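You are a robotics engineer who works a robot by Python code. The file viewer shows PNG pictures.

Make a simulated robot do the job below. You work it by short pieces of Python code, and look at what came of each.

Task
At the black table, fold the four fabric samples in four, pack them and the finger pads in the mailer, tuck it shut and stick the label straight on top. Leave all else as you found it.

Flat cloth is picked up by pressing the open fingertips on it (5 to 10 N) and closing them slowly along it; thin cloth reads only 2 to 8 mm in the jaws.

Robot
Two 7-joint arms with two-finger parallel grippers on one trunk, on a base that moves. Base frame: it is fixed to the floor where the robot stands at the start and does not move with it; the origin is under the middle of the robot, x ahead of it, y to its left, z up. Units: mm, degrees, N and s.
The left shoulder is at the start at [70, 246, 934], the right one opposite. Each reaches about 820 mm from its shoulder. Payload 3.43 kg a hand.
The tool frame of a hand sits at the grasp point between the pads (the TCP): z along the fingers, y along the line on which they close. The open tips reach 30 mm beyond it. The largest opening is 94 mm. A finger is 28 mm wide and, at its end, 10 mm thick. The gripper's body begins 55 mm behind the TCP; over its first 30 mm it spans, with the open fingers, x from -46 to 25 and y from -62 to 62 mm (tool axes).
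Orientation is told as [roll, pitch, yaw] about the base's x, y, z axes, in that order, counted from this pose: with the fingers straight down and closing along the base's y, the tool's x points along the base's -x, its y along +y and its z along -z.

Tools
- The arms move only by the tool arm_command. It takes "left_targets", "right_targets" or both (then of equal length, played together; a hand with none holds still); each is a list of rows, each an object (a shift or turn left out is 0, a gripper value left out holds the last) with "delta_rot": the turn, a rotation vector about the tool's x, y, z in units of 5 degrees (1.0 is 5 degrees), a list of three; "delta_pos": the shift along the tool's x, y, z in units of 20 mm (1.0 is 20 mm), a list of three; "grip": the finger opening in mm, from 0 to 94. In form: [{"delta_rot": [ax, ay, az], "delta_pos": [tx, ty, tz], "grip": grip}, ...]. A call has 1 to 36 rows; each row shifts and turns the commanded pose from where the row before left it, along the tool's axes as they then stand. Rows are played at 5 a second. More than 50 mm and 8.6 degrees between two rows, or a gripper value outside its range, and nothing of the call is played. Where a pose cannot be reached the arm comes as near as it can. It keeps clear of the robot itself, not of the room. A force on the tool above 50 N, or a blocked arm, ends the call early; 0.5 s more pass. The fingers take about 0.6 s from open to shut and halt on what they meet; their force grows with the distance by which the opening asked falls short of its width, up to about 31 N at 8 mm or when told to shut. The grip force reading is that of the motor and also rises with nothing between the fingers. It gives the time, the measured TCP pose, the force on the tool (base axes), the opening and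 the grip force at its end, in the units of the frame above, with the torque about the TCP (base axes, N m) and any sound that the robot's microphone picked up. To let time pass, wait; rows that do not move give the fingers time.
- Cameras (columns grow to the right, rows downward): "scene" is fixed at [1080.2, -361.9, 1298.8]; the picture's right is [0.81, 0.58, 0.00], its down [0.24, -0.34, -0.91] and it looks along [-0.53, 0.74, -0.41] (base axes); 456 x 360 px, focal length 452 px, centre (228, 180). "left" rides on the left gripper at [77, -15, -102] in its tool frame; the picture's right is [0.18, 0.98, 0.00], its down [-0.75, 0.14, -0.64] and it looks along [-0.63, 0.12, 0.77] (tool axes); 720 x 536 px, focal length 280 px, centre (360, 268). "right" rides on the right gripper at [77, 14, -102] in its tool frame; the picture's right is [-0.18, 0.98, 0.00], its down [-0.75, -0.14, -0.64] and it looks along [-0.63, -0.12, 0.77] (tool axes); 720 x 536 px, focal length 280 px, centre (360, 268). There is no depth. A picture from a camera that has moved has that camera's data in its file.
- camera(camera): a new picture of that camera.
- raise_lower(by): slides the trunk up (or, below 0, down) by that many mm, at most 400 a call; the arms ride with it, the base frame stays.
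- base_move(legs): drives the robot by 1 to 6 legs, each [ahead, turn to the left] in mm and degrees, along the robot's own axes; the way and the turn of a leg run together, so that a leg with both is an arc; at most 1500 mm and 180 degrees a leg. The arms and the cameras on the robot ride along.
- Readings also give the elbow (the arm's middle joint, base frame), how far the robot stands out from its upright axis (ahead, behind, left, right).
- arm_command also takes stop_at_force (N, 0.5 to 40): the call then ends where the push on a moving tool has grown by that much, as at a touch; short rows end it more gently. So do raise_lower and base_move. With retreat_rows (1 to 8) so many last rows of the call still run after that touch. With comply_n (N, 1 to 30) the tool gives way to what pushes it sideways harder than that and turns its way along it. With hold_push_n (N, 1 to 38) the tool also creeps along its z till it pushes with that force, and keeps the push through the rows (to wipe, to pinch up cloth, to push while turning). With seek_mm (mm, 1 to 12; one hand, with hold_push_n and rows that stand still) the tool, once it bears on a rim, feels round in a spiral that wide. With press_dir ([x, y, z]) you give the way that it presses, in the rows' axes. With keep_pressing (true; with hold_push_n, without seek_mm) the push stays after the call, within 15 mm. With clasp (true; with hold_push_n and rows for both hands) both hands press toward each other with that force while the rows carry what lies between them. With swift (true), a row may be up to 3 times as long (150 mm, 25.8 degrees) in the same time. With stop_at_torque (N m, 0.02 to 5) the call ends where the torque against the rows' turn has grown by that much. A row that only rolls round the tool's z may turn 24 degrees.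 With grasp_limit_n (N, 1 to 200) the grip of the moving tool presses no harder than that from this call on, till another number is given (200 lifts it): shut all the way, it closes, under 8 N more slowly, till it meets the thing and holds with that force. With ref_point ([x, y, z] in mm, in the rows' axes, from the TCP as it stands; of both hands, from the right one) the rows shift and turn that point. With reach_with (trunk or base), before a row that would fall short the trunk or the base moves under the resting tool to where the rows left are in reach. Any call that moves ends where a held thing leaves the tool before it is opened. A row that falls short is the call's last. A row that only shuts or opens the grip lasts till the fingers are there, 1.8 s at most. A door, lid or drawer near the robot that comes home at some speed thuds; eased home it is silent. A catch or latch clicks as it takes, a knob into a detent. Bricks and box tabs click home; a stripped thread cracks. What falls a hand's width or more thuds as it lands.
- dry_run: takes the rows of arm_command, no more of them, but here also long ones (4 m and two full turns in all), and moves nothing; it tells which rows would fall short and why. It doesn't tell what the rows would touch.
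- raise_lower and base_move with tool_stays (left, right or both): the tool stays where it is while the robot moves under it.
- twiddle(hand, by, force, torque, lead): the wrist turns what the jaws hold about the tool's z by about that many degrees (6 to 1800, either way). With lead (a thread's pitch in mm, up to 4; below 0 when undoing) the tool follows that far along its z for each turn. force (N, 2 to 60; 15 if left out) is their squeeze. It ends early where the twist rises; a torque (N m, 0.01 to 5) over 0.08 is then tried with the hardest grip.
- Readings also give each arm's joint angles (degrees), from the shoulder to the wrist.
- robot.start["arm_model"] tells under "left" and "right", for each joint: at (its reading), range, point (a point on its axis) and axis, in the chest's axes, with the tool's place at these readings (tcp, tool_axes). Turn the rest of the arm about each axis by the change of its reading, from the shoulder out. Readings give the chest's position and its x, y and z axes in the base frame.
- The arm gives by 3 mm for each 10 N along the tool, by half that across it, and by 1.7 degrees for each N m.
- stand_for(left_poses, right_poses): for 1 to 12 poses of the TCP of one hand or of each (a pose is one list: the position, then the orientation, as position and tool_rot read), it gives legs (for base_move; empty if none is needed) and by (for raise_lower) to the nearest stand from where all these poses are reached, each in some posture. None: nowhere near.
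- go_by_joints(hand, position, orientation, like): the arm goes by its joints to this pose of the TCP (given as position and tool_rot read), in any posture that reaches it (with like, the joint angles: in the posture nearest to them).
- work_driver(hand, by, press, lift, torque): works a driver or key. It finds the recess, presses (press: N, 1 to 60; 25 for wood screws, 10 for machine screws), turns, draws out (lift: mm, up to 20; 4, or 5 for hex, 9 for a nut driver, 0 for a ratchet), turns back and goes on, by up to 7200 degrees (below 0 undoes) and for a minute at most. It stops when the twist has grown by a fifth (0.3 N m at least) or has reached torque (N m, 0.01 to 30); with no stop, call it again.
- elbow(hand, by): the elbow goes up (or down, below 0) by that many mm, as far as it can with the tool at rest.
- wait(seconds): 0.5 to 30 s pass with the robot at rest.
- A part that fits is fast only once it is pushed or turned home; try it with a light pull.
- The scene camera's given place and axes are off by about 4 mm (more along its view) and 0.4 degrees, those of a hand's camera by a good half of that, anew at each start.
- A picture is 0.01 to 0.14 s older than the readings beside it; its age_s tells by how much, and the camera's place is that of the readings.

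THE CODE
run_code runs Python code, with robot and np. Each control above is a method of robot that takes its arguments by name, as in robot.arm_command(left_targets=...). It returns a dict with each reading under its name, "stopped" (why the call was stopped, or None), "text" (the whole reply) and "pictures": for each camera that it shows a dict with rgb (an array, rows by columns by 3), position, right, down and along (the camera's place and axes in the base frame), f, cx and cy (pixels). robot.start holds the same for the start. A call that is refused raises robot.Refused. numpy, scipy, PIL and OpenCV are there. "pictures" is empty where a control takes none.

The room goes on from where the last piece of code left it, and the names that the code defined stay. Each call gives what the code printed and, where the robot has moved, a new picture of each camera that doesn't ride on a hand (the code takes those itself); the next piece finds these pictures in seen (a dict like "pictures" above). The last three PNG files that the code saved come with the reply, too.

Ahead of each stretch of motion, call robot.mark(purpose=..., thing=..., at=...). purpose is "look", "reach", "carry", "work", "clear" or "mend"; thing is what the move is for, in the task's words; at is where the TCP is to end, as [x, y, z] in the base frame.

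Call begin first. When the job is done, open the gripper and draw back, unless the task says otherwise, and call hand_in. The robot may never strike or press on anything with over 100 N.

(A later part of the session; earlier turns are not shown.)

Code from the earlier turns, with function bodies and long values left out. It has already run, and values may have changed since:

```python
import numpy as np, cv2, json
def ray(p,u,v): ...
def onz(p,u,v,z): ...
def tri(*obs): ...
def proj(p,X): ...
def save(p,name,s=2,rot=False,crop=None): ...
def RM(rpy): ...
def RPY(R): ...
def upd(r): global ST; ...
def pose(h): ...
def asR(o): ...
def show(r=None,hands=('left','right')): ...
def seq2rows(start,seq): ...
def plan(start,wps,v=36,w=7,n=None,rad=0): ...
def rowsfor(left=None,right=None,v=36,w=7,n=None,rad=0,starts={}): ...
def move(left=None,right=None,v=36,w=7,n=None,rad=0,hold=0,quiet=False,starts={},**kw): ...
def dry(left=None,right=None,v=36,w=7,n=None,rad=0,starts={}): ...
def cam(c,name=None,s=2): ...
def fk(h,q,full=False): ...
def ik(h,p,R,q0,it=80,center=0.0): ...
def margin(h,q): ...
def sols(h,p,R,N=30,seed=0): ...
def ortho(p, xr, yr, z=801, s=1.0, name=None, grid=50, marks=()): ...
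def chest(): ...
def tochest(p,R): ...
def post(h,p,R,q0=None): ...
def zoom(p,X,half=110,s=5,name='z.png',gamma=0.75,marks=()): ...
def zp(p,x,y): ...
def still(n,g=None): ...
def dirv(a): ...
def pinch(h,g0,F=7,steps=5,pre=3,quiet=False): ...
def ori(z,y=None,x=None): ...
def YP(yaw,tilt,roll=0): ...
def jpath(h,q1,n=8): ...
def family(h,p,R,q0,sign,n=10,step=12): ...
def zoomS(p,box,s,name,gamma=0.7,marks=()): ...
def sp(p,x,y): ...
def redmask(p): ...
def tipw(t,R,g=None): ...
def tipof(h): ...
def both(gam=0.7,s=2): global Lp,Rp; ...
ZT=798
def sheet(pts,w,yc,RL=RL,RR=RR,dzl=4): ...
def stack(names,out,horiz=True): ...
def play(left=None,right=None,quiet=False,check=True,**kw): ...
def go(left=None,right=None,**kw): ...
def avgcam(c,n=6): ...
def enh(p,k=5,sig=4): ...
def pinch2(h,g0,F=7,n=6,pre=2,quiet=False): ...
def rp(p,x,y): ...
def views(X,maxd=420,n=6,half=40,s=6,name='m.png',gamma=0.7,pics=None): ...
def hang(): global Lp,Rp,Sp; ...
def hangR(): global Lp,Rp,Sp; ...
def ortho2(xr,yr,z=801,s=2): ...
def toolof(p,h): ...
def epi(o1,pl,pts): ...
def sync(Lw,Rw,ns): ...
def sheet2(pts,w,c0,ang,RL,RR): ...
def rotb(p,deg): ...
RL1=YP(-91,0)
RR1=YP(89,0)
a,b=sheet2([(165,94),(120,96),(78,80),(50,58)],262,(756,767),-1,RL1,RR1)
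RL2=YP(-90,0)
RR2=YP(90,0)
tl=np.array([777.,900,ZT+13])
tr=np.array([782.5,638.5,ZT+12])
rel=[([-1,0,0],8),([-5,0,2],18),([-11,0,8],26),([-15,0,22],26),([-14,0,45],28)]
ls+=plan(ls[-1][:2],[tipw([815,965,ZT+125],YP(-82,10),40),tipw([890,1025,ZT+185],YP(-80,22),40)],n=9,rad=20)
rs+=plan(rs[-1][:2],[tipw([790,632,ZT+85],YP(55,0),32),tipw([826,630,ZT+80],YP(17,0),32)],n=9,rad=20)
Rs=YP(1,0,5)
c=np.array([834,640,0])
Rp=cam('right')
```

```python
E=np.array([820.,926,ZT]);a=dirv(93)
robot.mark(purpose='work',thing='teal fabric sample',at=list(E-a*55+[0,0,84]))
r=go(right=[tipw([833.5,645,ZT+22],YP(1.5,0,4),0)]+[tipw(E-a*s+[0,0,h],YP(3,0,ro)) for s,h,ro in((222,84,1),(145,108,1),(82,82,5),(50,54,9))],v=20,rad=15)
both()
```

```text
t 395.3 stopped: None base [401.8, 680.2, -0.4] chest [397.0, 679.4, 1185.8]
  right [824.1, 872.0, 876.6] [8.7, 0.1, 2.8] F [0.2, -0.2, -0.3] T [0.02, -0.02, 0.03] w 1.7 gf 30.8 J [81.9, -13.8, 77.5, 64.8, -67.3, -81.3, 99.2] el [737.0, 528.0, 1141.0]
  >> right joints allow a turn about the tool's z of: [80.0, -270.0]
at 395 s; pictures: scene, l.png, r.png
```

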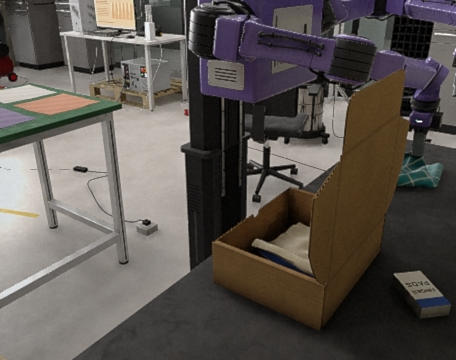

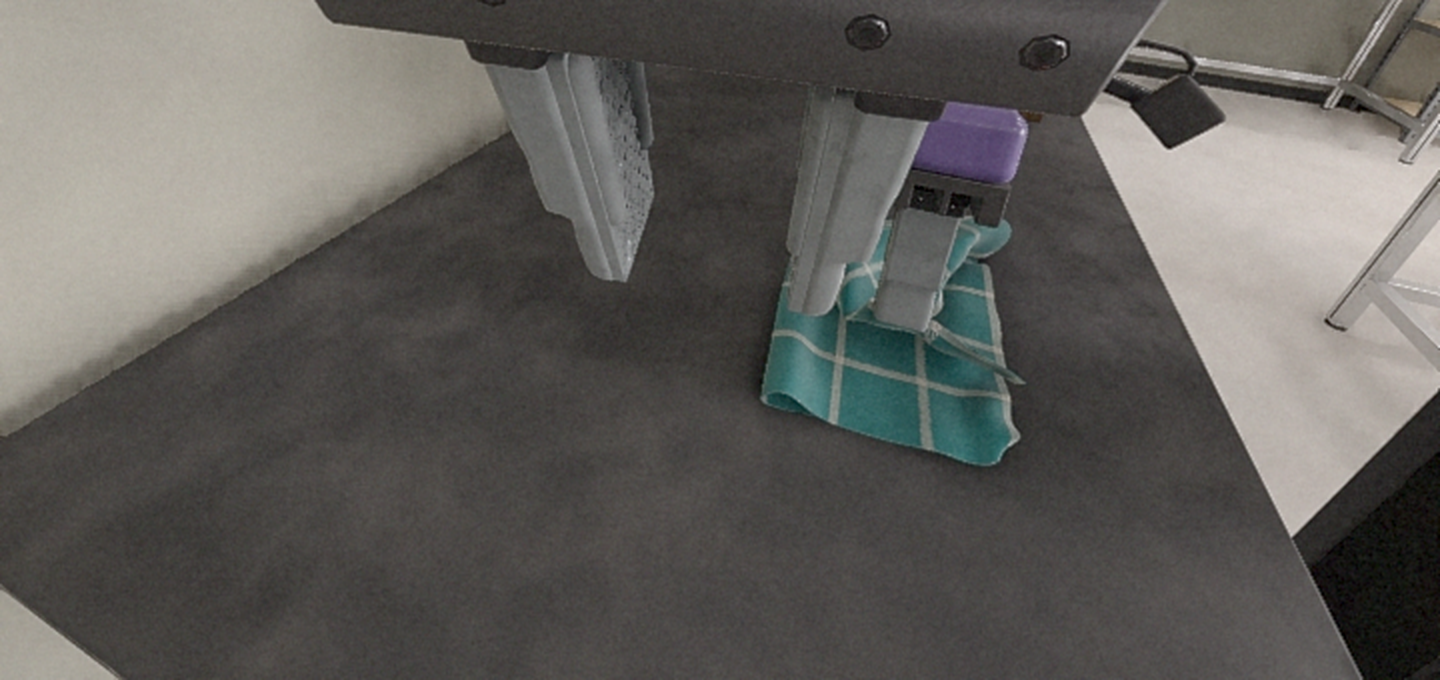

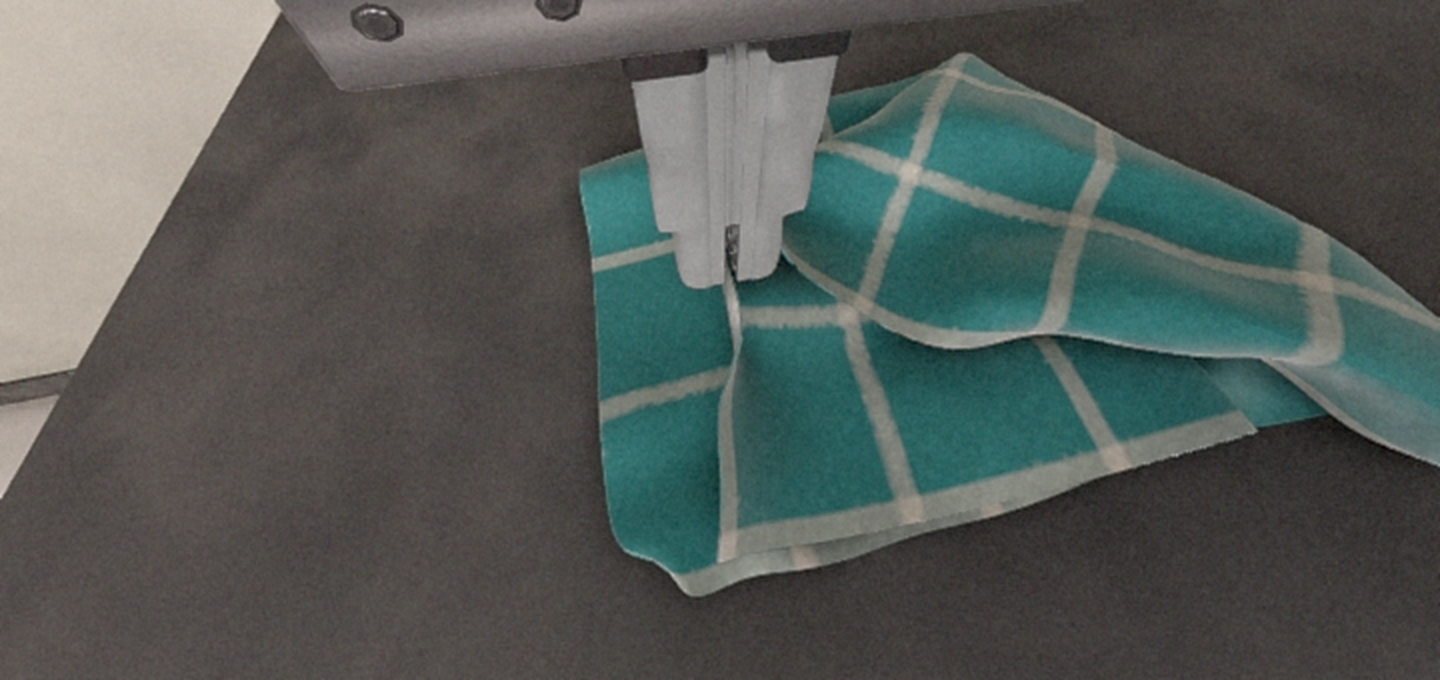

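```python
ortho(Rp,(730,920),(740,960),803,4,'o0.png',grid=20)
Ra=YP(3,0,12);Rb=YP(3,0,16);t0=E-a*17+[0,0,17]
robot.mark(purpose='work',thing='teal fabric sample',at=list(t0+[0,-6,30]))
go(right=[tipw(E-a*26+[0,0,34],YP(3,0,11)),tipw(t0,Ra)],n=4,quiet=True)
robot.mark(purpose='mend',thing='teal fabric sample',at=[790,690,ZT+140])
seq=[tipw(t0+a*d+[0,0,h],R_,g) for d,h,g,R_ in((4,1,10,Ra),(10,4,18,Rb),(15,12,24,Rb),(16,28,24,Rb),(8,52,28,Ra),(-16,80,30,YP(3,0,8)))]
seq+=plan(seq[-1][:2],[tipw([808,800,ZT+122],YP(0,0,3),30),tipw([785,700,ZT+112],YP(-10,0,0),30)],n=6,rad=20)
play(right=seq)
both();ortho(Rp,(700,930),(590,950),803,3,'o.png',grid=20)
```

```text
t 399.9 stopped: None base [401.8, 680.2, -0.4] chest [397.0, 679.4, 1185.5]
  right [785.8, 700.5, 940.0] [-0.1, 0.1, -9.8] F [0.0, 0.5, -0.4] T [-0.06, -0.04, 0.03] w 30.6 gf 0.1 J [96.5, 16.5, 75.2, 106.8, -60.7, -90.6, 125.5] el [750.0, 376.0, 1211.0]
  >> right joints allow a turn about the tool's z of: [90.0, -330.0]
at 400 s; pictures: scene, l.png, r.png, o.png
```

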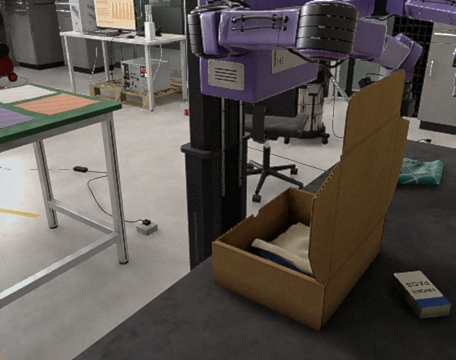

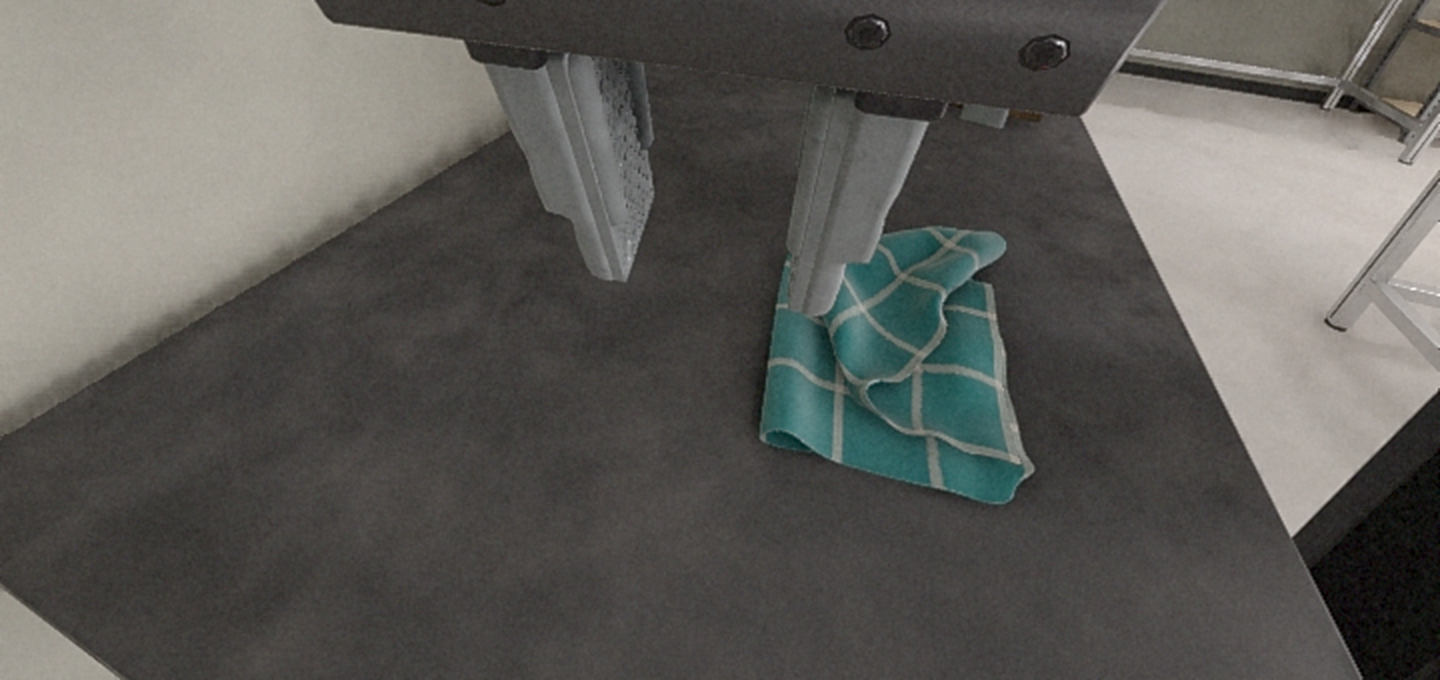

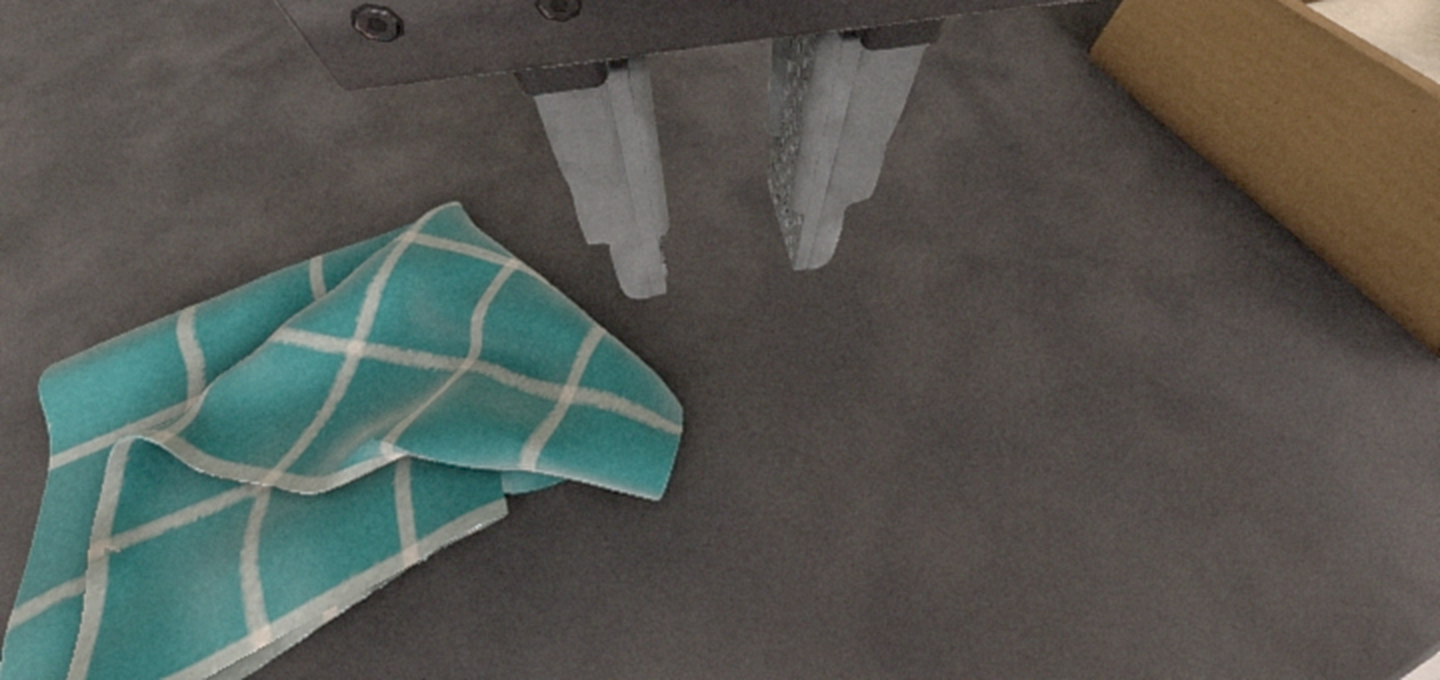

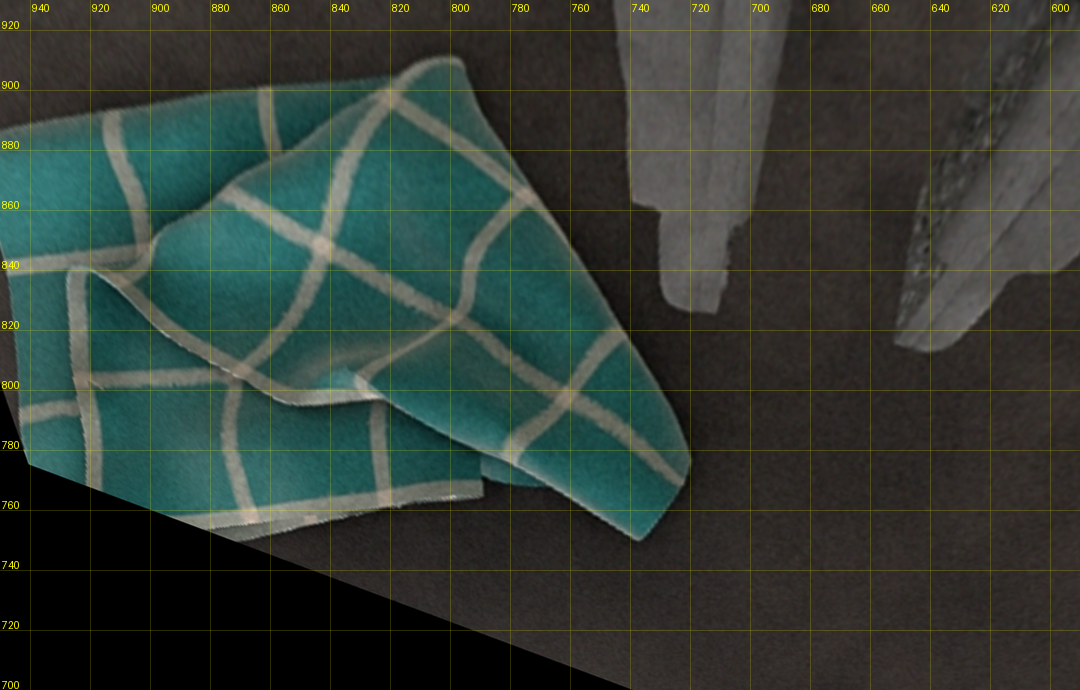

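```python
Lp=avgcam('left',4);Rp=avgcam('right',4)
zoom(Rp,[780,770,810],85,7,'r.png',0.6);zoom(Lp,[790,800,815],60,10,'l.png',0.6)
S=avgcam('scene',4);zoomS(S,(390,145,456,200),14,'s.png',0.6)
```

```text
at 400 s; pictures: r.png, l.png, s.png
```

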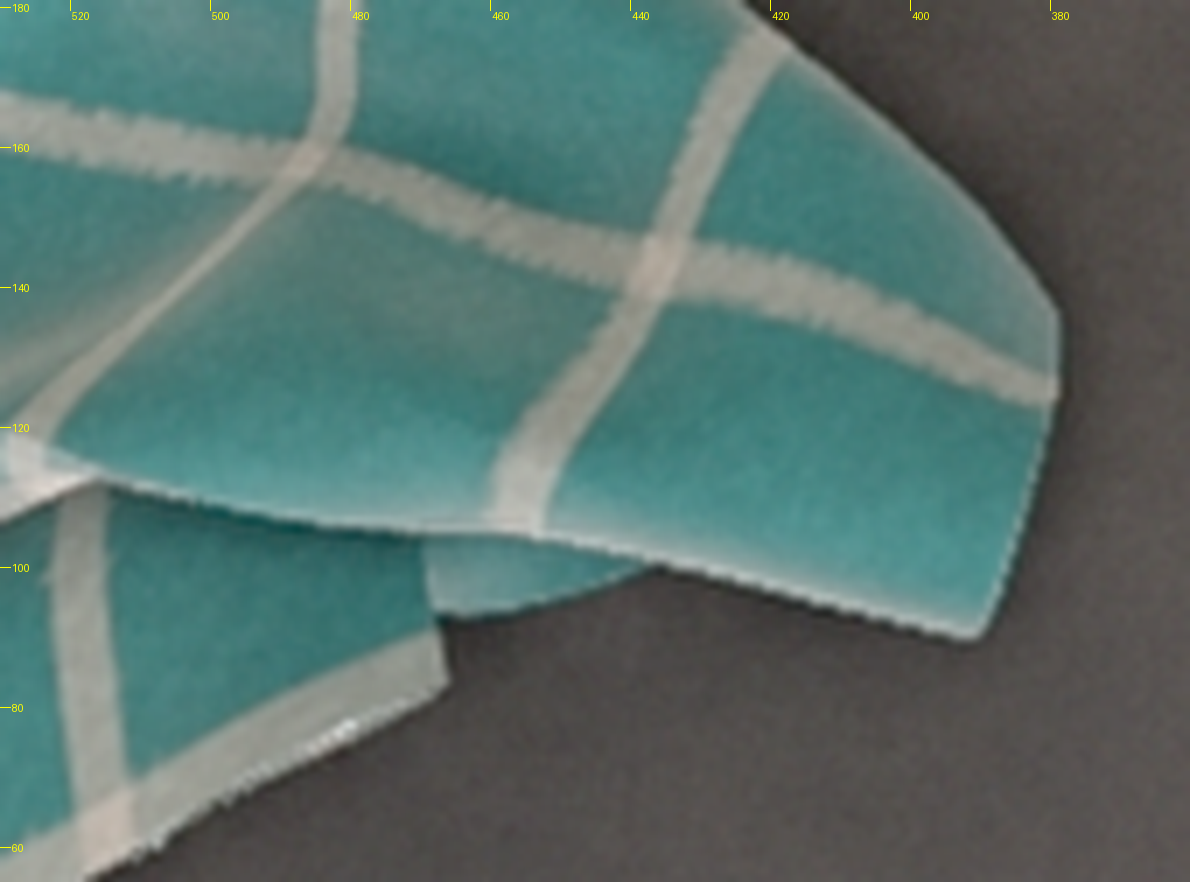

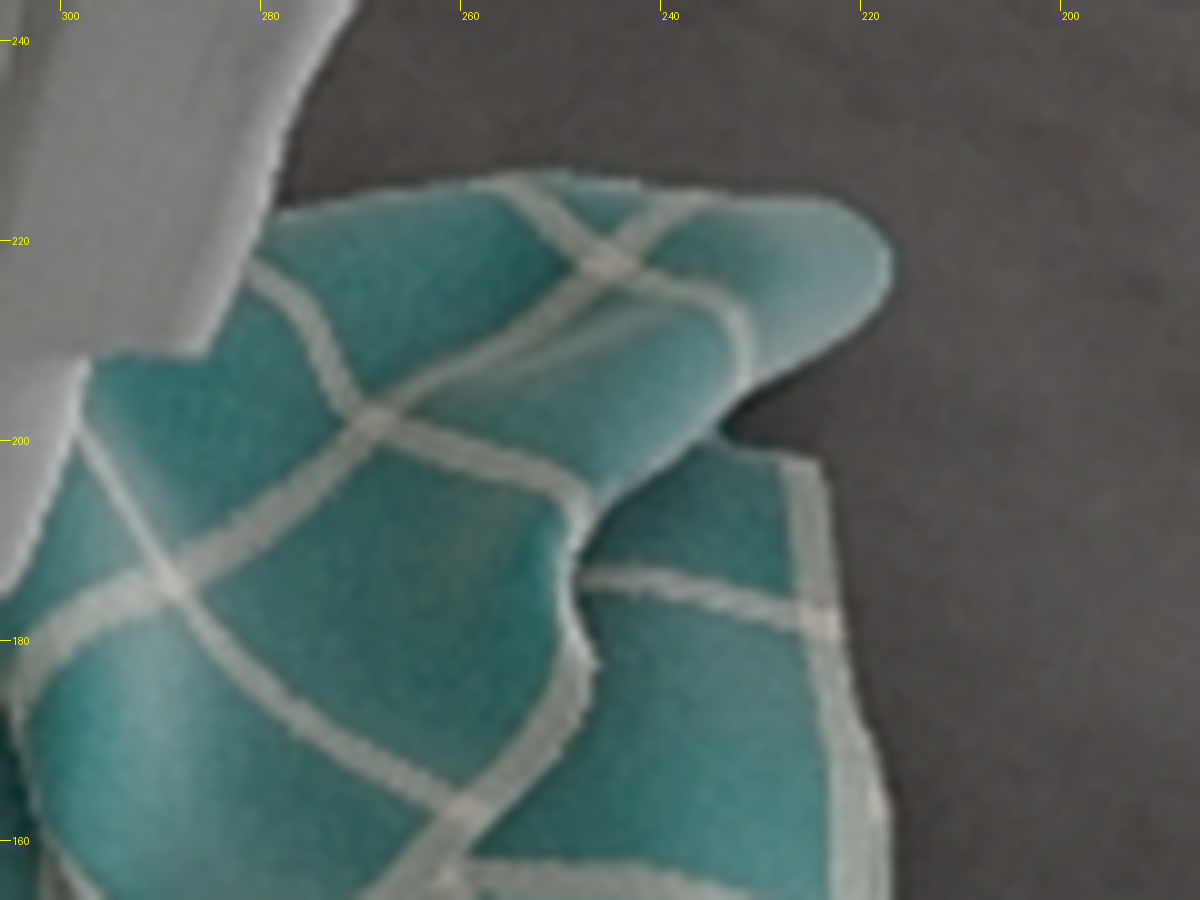

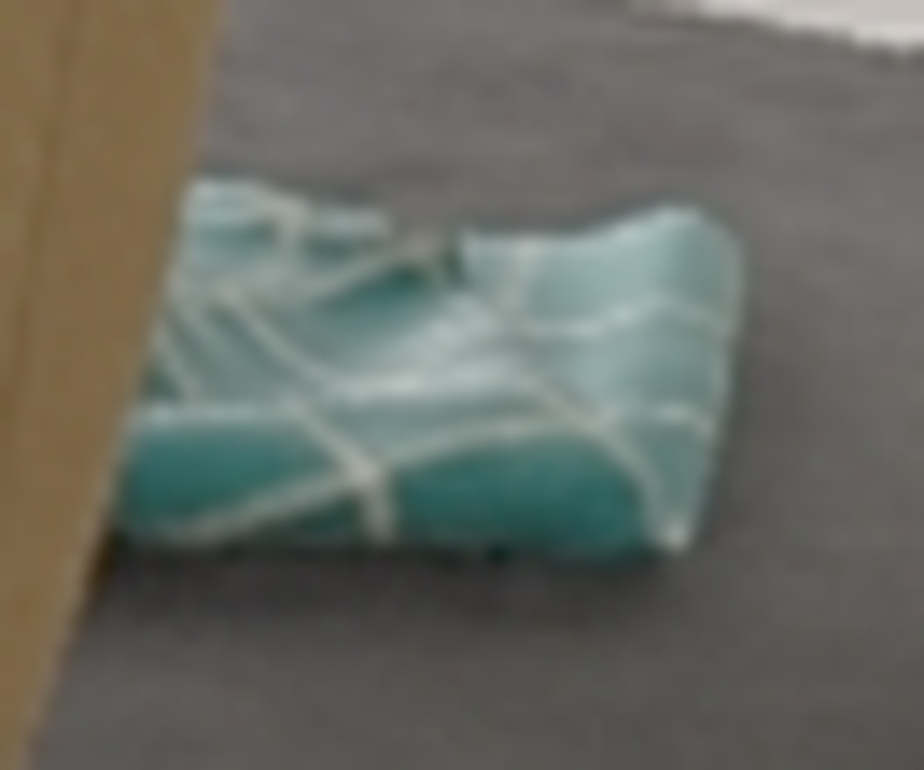

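```python
for n,(r_,l_) in dict(c248=((655,268),(612,265)),c199=((310,160),(378,418)),o248=((520,510),(742,345)),tip=((985,636),(890,265)),e245=((1055,388),(700,195)),e199=((30,450),(578,505)),sp=((450,685),(820,462))).items():
    print(n,tri(zp(Rp,*r_),zp(Lp,*l_)))
both()
for n,(r_,l_) in dict(e150=((268,487),(918,363)),c150=((355,350),(862,308)),loop=((128,440),(865,395)),e52=((97,550),(930,432))).items():
    print(n,tri(zp(Rp,*r_),zp(Lp,*l_)))
print(onz(*zp(Lp,1022,465),806),onz(*zp(Lp,1010,502),803),onz(*zp(Lp,762,440),806))
```

```text
c248 (array([790.6, 759.8, 819.2]), [1.3, 1.3])
c199 (array([820.4, 796.8, 808.3]), [1.3, 1.3])
o248 (array([772.6, 775.9, 821.6]), [0.4, 0.4])
tip (array([747.6, 736. , 815.3]), [0.1, 0.1])
e245 (array([770.8, 721.6, 809.1]), [2.9, 2.9])
e199 (array([795.1, 821.3, 821.6]), [0.5, 0.5])
sp (array([761.2, 786.6, 813.2]), [1.2, 1.2])
e150 (array([804.3, 870.5, 802.7]), [0.4, 0.4])
c150 (array([843.9, 841. , 806.8]), [0.8, 0.8])
loop (array([833.9, 914.9, 812.9]), [0.8, 0.8])
e52 (array([799.4, 919.6, 807.9]), [2.2, 2.2])
[751.8 919.8 806. ] [758.3 940.3 803. ] [879.3 958.  806. ]
at 400 s; pictures: l.png, r.png
```

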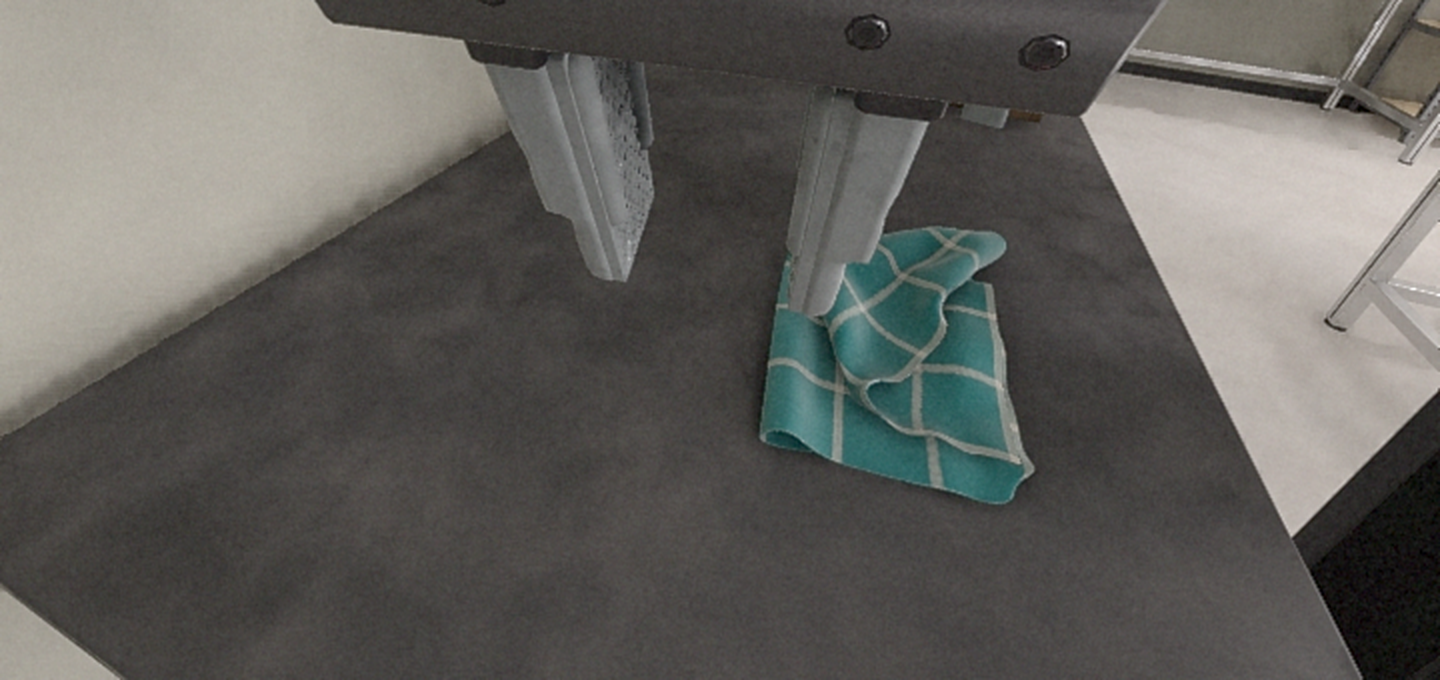

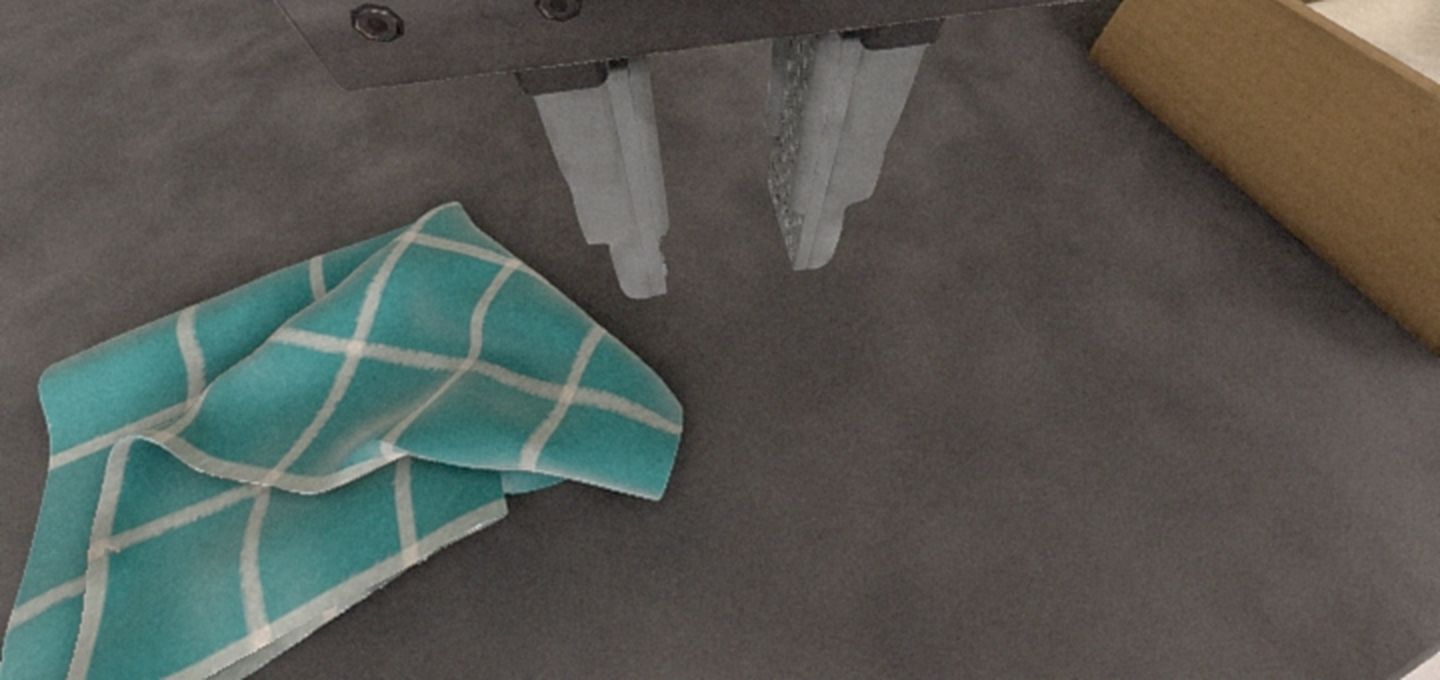

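```python
Rk=YP(58,0);c=np.array([756.5,749.6,0])+9*dirv(-32)
robot.mark(purpose='mend',thing='teal fabric sample',at=[c[0],c[1],836])
go(right=[tipw(c+[0,0,ZT+45],Rk,31),tipw(c+[0,0,ZT+8],Rk,31)],v=18,w=7,rad=12)
Rp=cam('right');zoom(Rp,tipof('right'),110,4,'a.png',0.7)
Lp=cam('left');zoom(Lp,tipof('right'),55,8,'b.png',0.7);stack(['a.png','b.png'],'r.png')
```

```text
t 402.8 stopped: None base [401.8, 680.2, -0.4] chest [397.0, 679.2, 1187.0]
  right [763.4, 744.1, 835.9] [0.1, 0.2, 58.0] F [0.4, 0.0, 0.7] T [0.02, 0.01, 0.04] w 30.6 gf 0.1 J [76.5, 7.8, 76.1, 96.6, -78.3, -91.2, 61.0] el [747.0, 420.0, 1112.0]
  >> right joints allow a turn about the tool's z of: [110.0, -230.0]
at 403 s; pictures: scene, r.png
```

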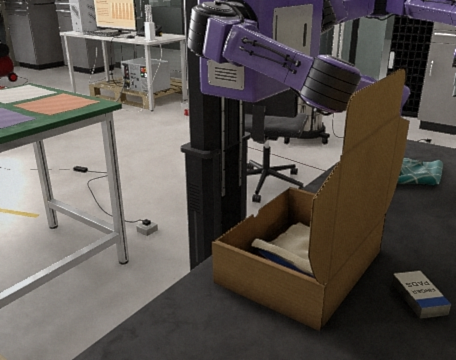

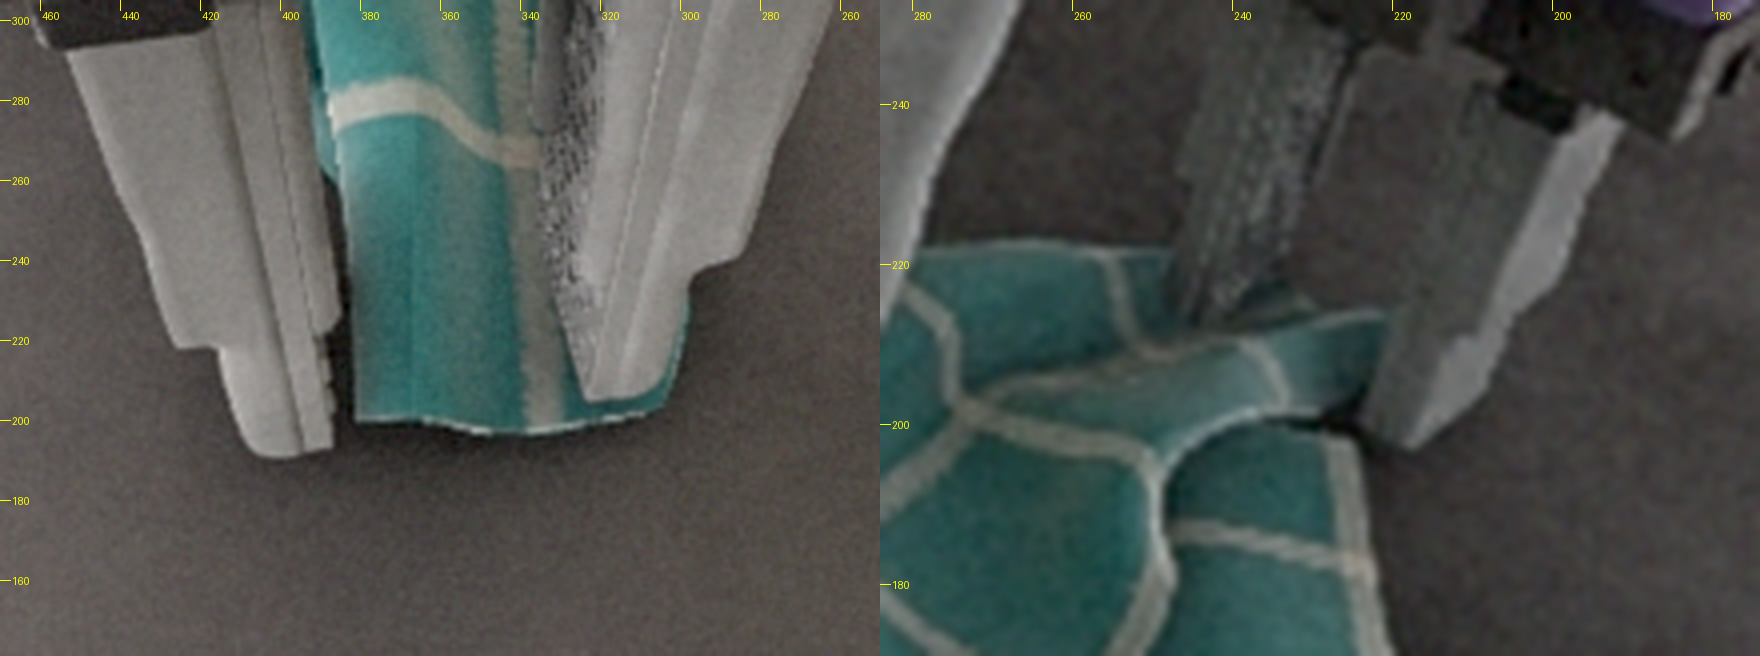

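```python
r=upd(robot.arm_command(right_targets=[dict(delta_pos=[0.002*(-1)**i,0,0],grip=g) for i,g in enumerate((23,15,8,0,0))]+still(1,0)));show(r,['right'])
r=go(right=[tipw(c+[0,4,ZT+30],YP(54,0)),tipw(c+[1,22,ZT+62],YP(42,0))],v=16,rad=8)
Rp=cam('right');zoom(Rp,tipof('right'),150,3,'a.png',0.7)
Lp=cam('left');zoom(Lp,tipof('right')-[0,0,30],75,6,'b.png',0.7);stack(['a.png','b.png'],'r.png')
```

```text
t 405.0 stopped: None base [401.8, 680.2, -0.4] chest [396.9, 679.2, 1187.0]
  right [764.1, 743.9, 836.4] [0.1, 0.2, 58.0] F [0.3, -0.2, 0.7] T [0.06, 0.0, 0.04] w 2.0 gf 22.5 J [76.6, 7.8, 76.2, 96.6, -78.1, -91.2, 60.9] el [747.0, 420.0, 1113.0]
  >> right joints allow a turn about the tool's z of: [110.0, -230.0]
t 406.3 stopped: None base [401.8, 680.2, -0.4] chest [396.8, 679.5, 1186.8]
  right [764.2, 767.3, 889.4] [-0.1, -0.1, 41.9] F [0.0, -0.4, -0.6] T [0.07, -0.03, 0.03] w 2.0 gf 22.4 J [83.6, 4.3, 78.3, 96.6, -69.7, -94.2, 79.9] el [754.0, 438.0, 1149.0]
  >> right joints allow a turn about the tool's z of: [120.0, -260.0]
at 406 s; pictures: scene, r.png
```

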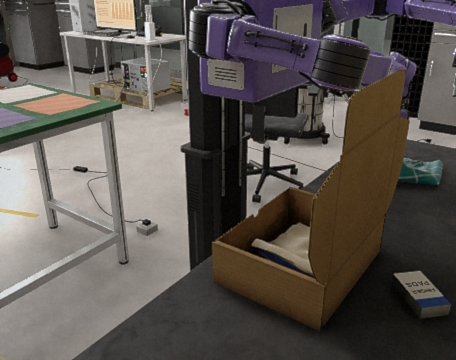

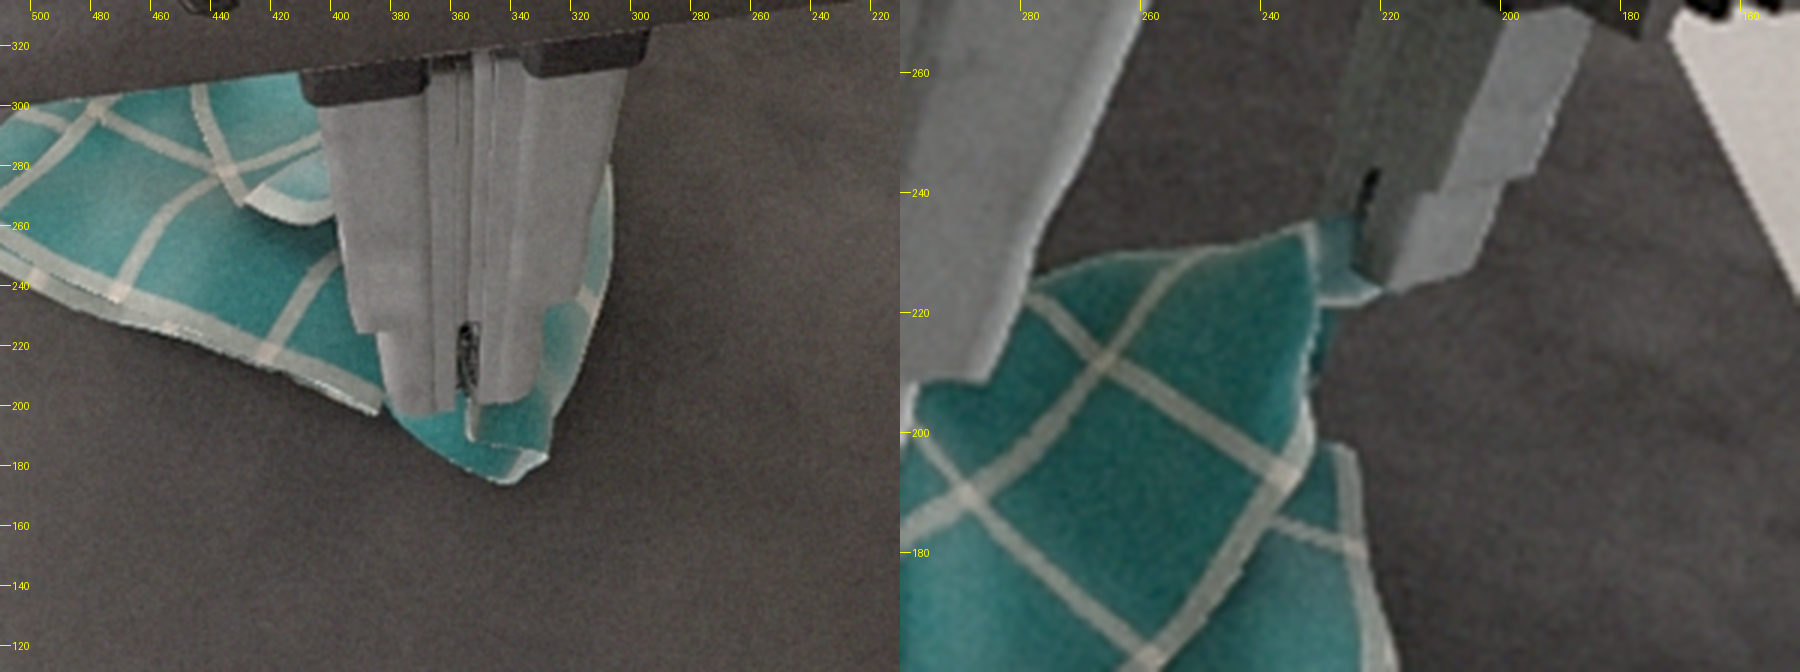

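```python
robot.mark(purpose='mend',thing='teal fabric sample',at=[768,890,ZT+86])
r=go(right=[tipw([766,800,ZT+104],YP(25,0)),tipw([767,858,ZT+88],YP(10,0,5)),tipw([767,893,ZT+56],YP(3,0,10))],v=20,rad=15)
both();ortho(Rp,(700,930),(740,990),806,3,'o.png',grid=20)
```

```text
t 408.5 stopped: None base [401.8, 680.2, -0.4] chest [397.0, 679.5, 1186.3]
  right [767.9, 888.2, 884.7] [10.1, -0.1, 3.2] F [0.3, -0.1, -0.3] T [0.04, -0.01, 0.05] w 2.0 gf 22.5 J [81.7, -13.6, 78.3, 74.8, -71.6, -81.0, 109.3] el [737.0, 527.0, 1141.0]
  >> right joints allow a turn about the tool's z of: [70.0, -280.0]
at 409 s; pictures: scene, l.png, r.png, o.png
```

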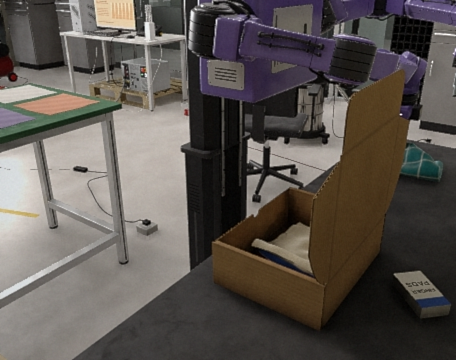

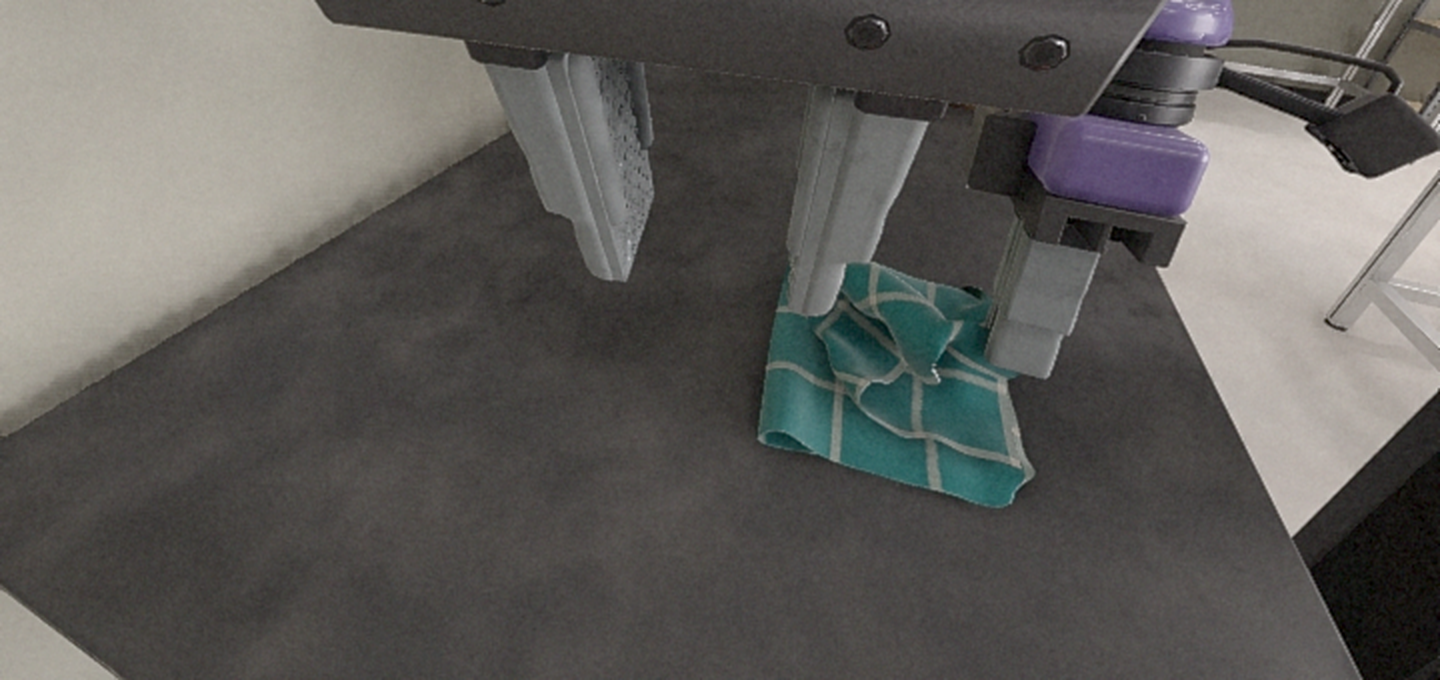

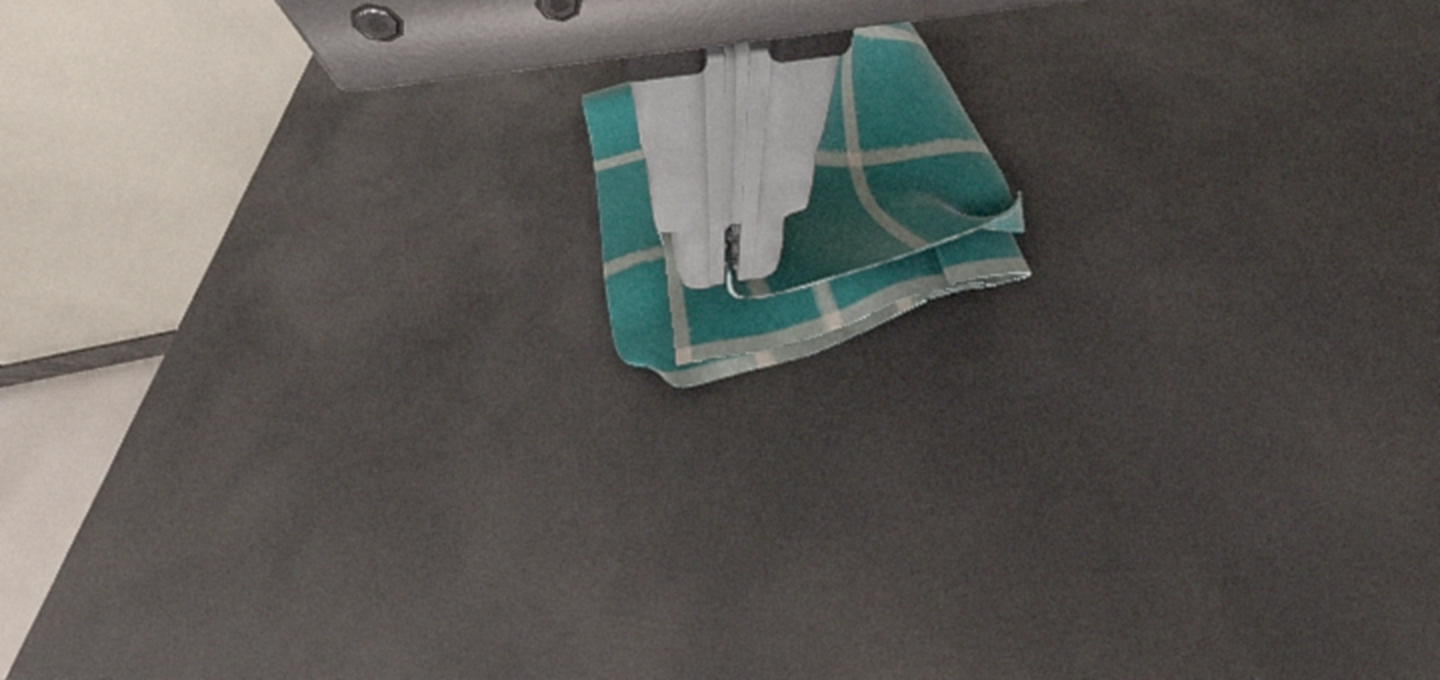

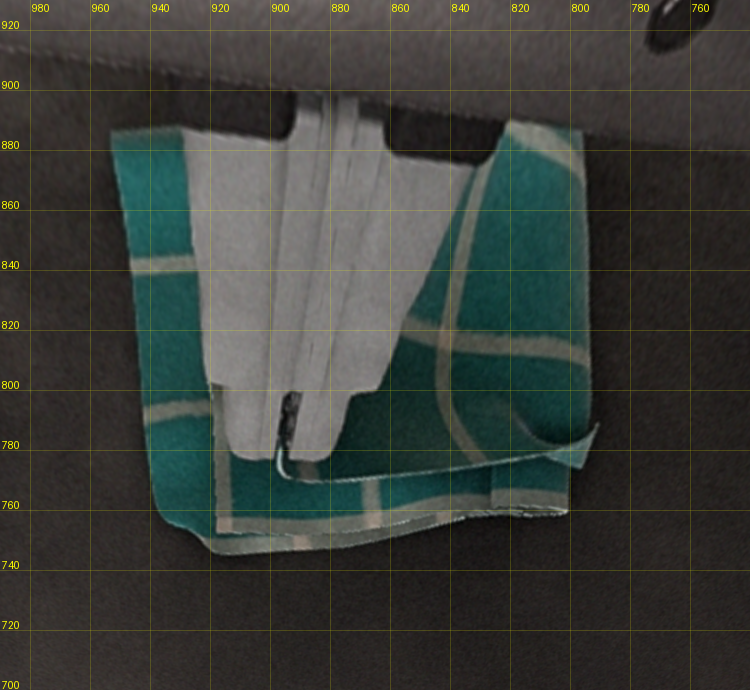

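```python
Ra=YP(3,0,13);Rb=YP(3,0,16);t0=np.array([761.,919,ZT+19])
robot.mark(purpose='mend',thing='teal fabric sample',at=list(t0+[0,-6,30]))
go(right=[tipw(t0+[2,-8,17],YP(3,0,12)),tipw(t0,Ra)],n=4,quiet=True)
seq=[tipw(t0+a*d+[0,0,h],R_,g) for d,h,g,R_ in((4,1,10,Ra),(10,4,18,Rb),(15,12,24,Rb),(16,28,24,Rb),(8,52,28,Ra))]
seq+=plan(seq[-1][:2],[tipw([780,895,ZT+98],YP(3,0,8),30),tipw([812,868,ZT+105],YP(3,0,5),30)],n=3,rad=15)
play(right=seq)
Lp=avgcam('left',3);Rp=avgcam('right',3)
zoom(Rp,[820,870,810],130,4,'r.png',0.6);zoom(Lp,[820,870,815],85,7,'l.png',0.6)
S=avgcam('scene',4);zoomS(S,(390,140,456,195),14,'s.png',0.6)
```

```text
t 412.2 stopped: None base [401.8, 680.2, -0.4] chest [397.1, 679.2, 1185.5]
  right [812.1, 864.5, 933.0] [5.3, -0.1, 3.0] F [-0.1, 0.5, 0.1] T [-0.08, -0.04, 0.02] w 30.9 gf 0.1 J [87.0, -12.3, 82.3, 70.7, -62.2, -92.0, 107.1] el [742.0, 521.0, 1167.0]
  >> right joints allow a turn about the tool's z of: [80.0, -280.0]
at 412 s; pictures: scene, r.png, l.png, s.png
```

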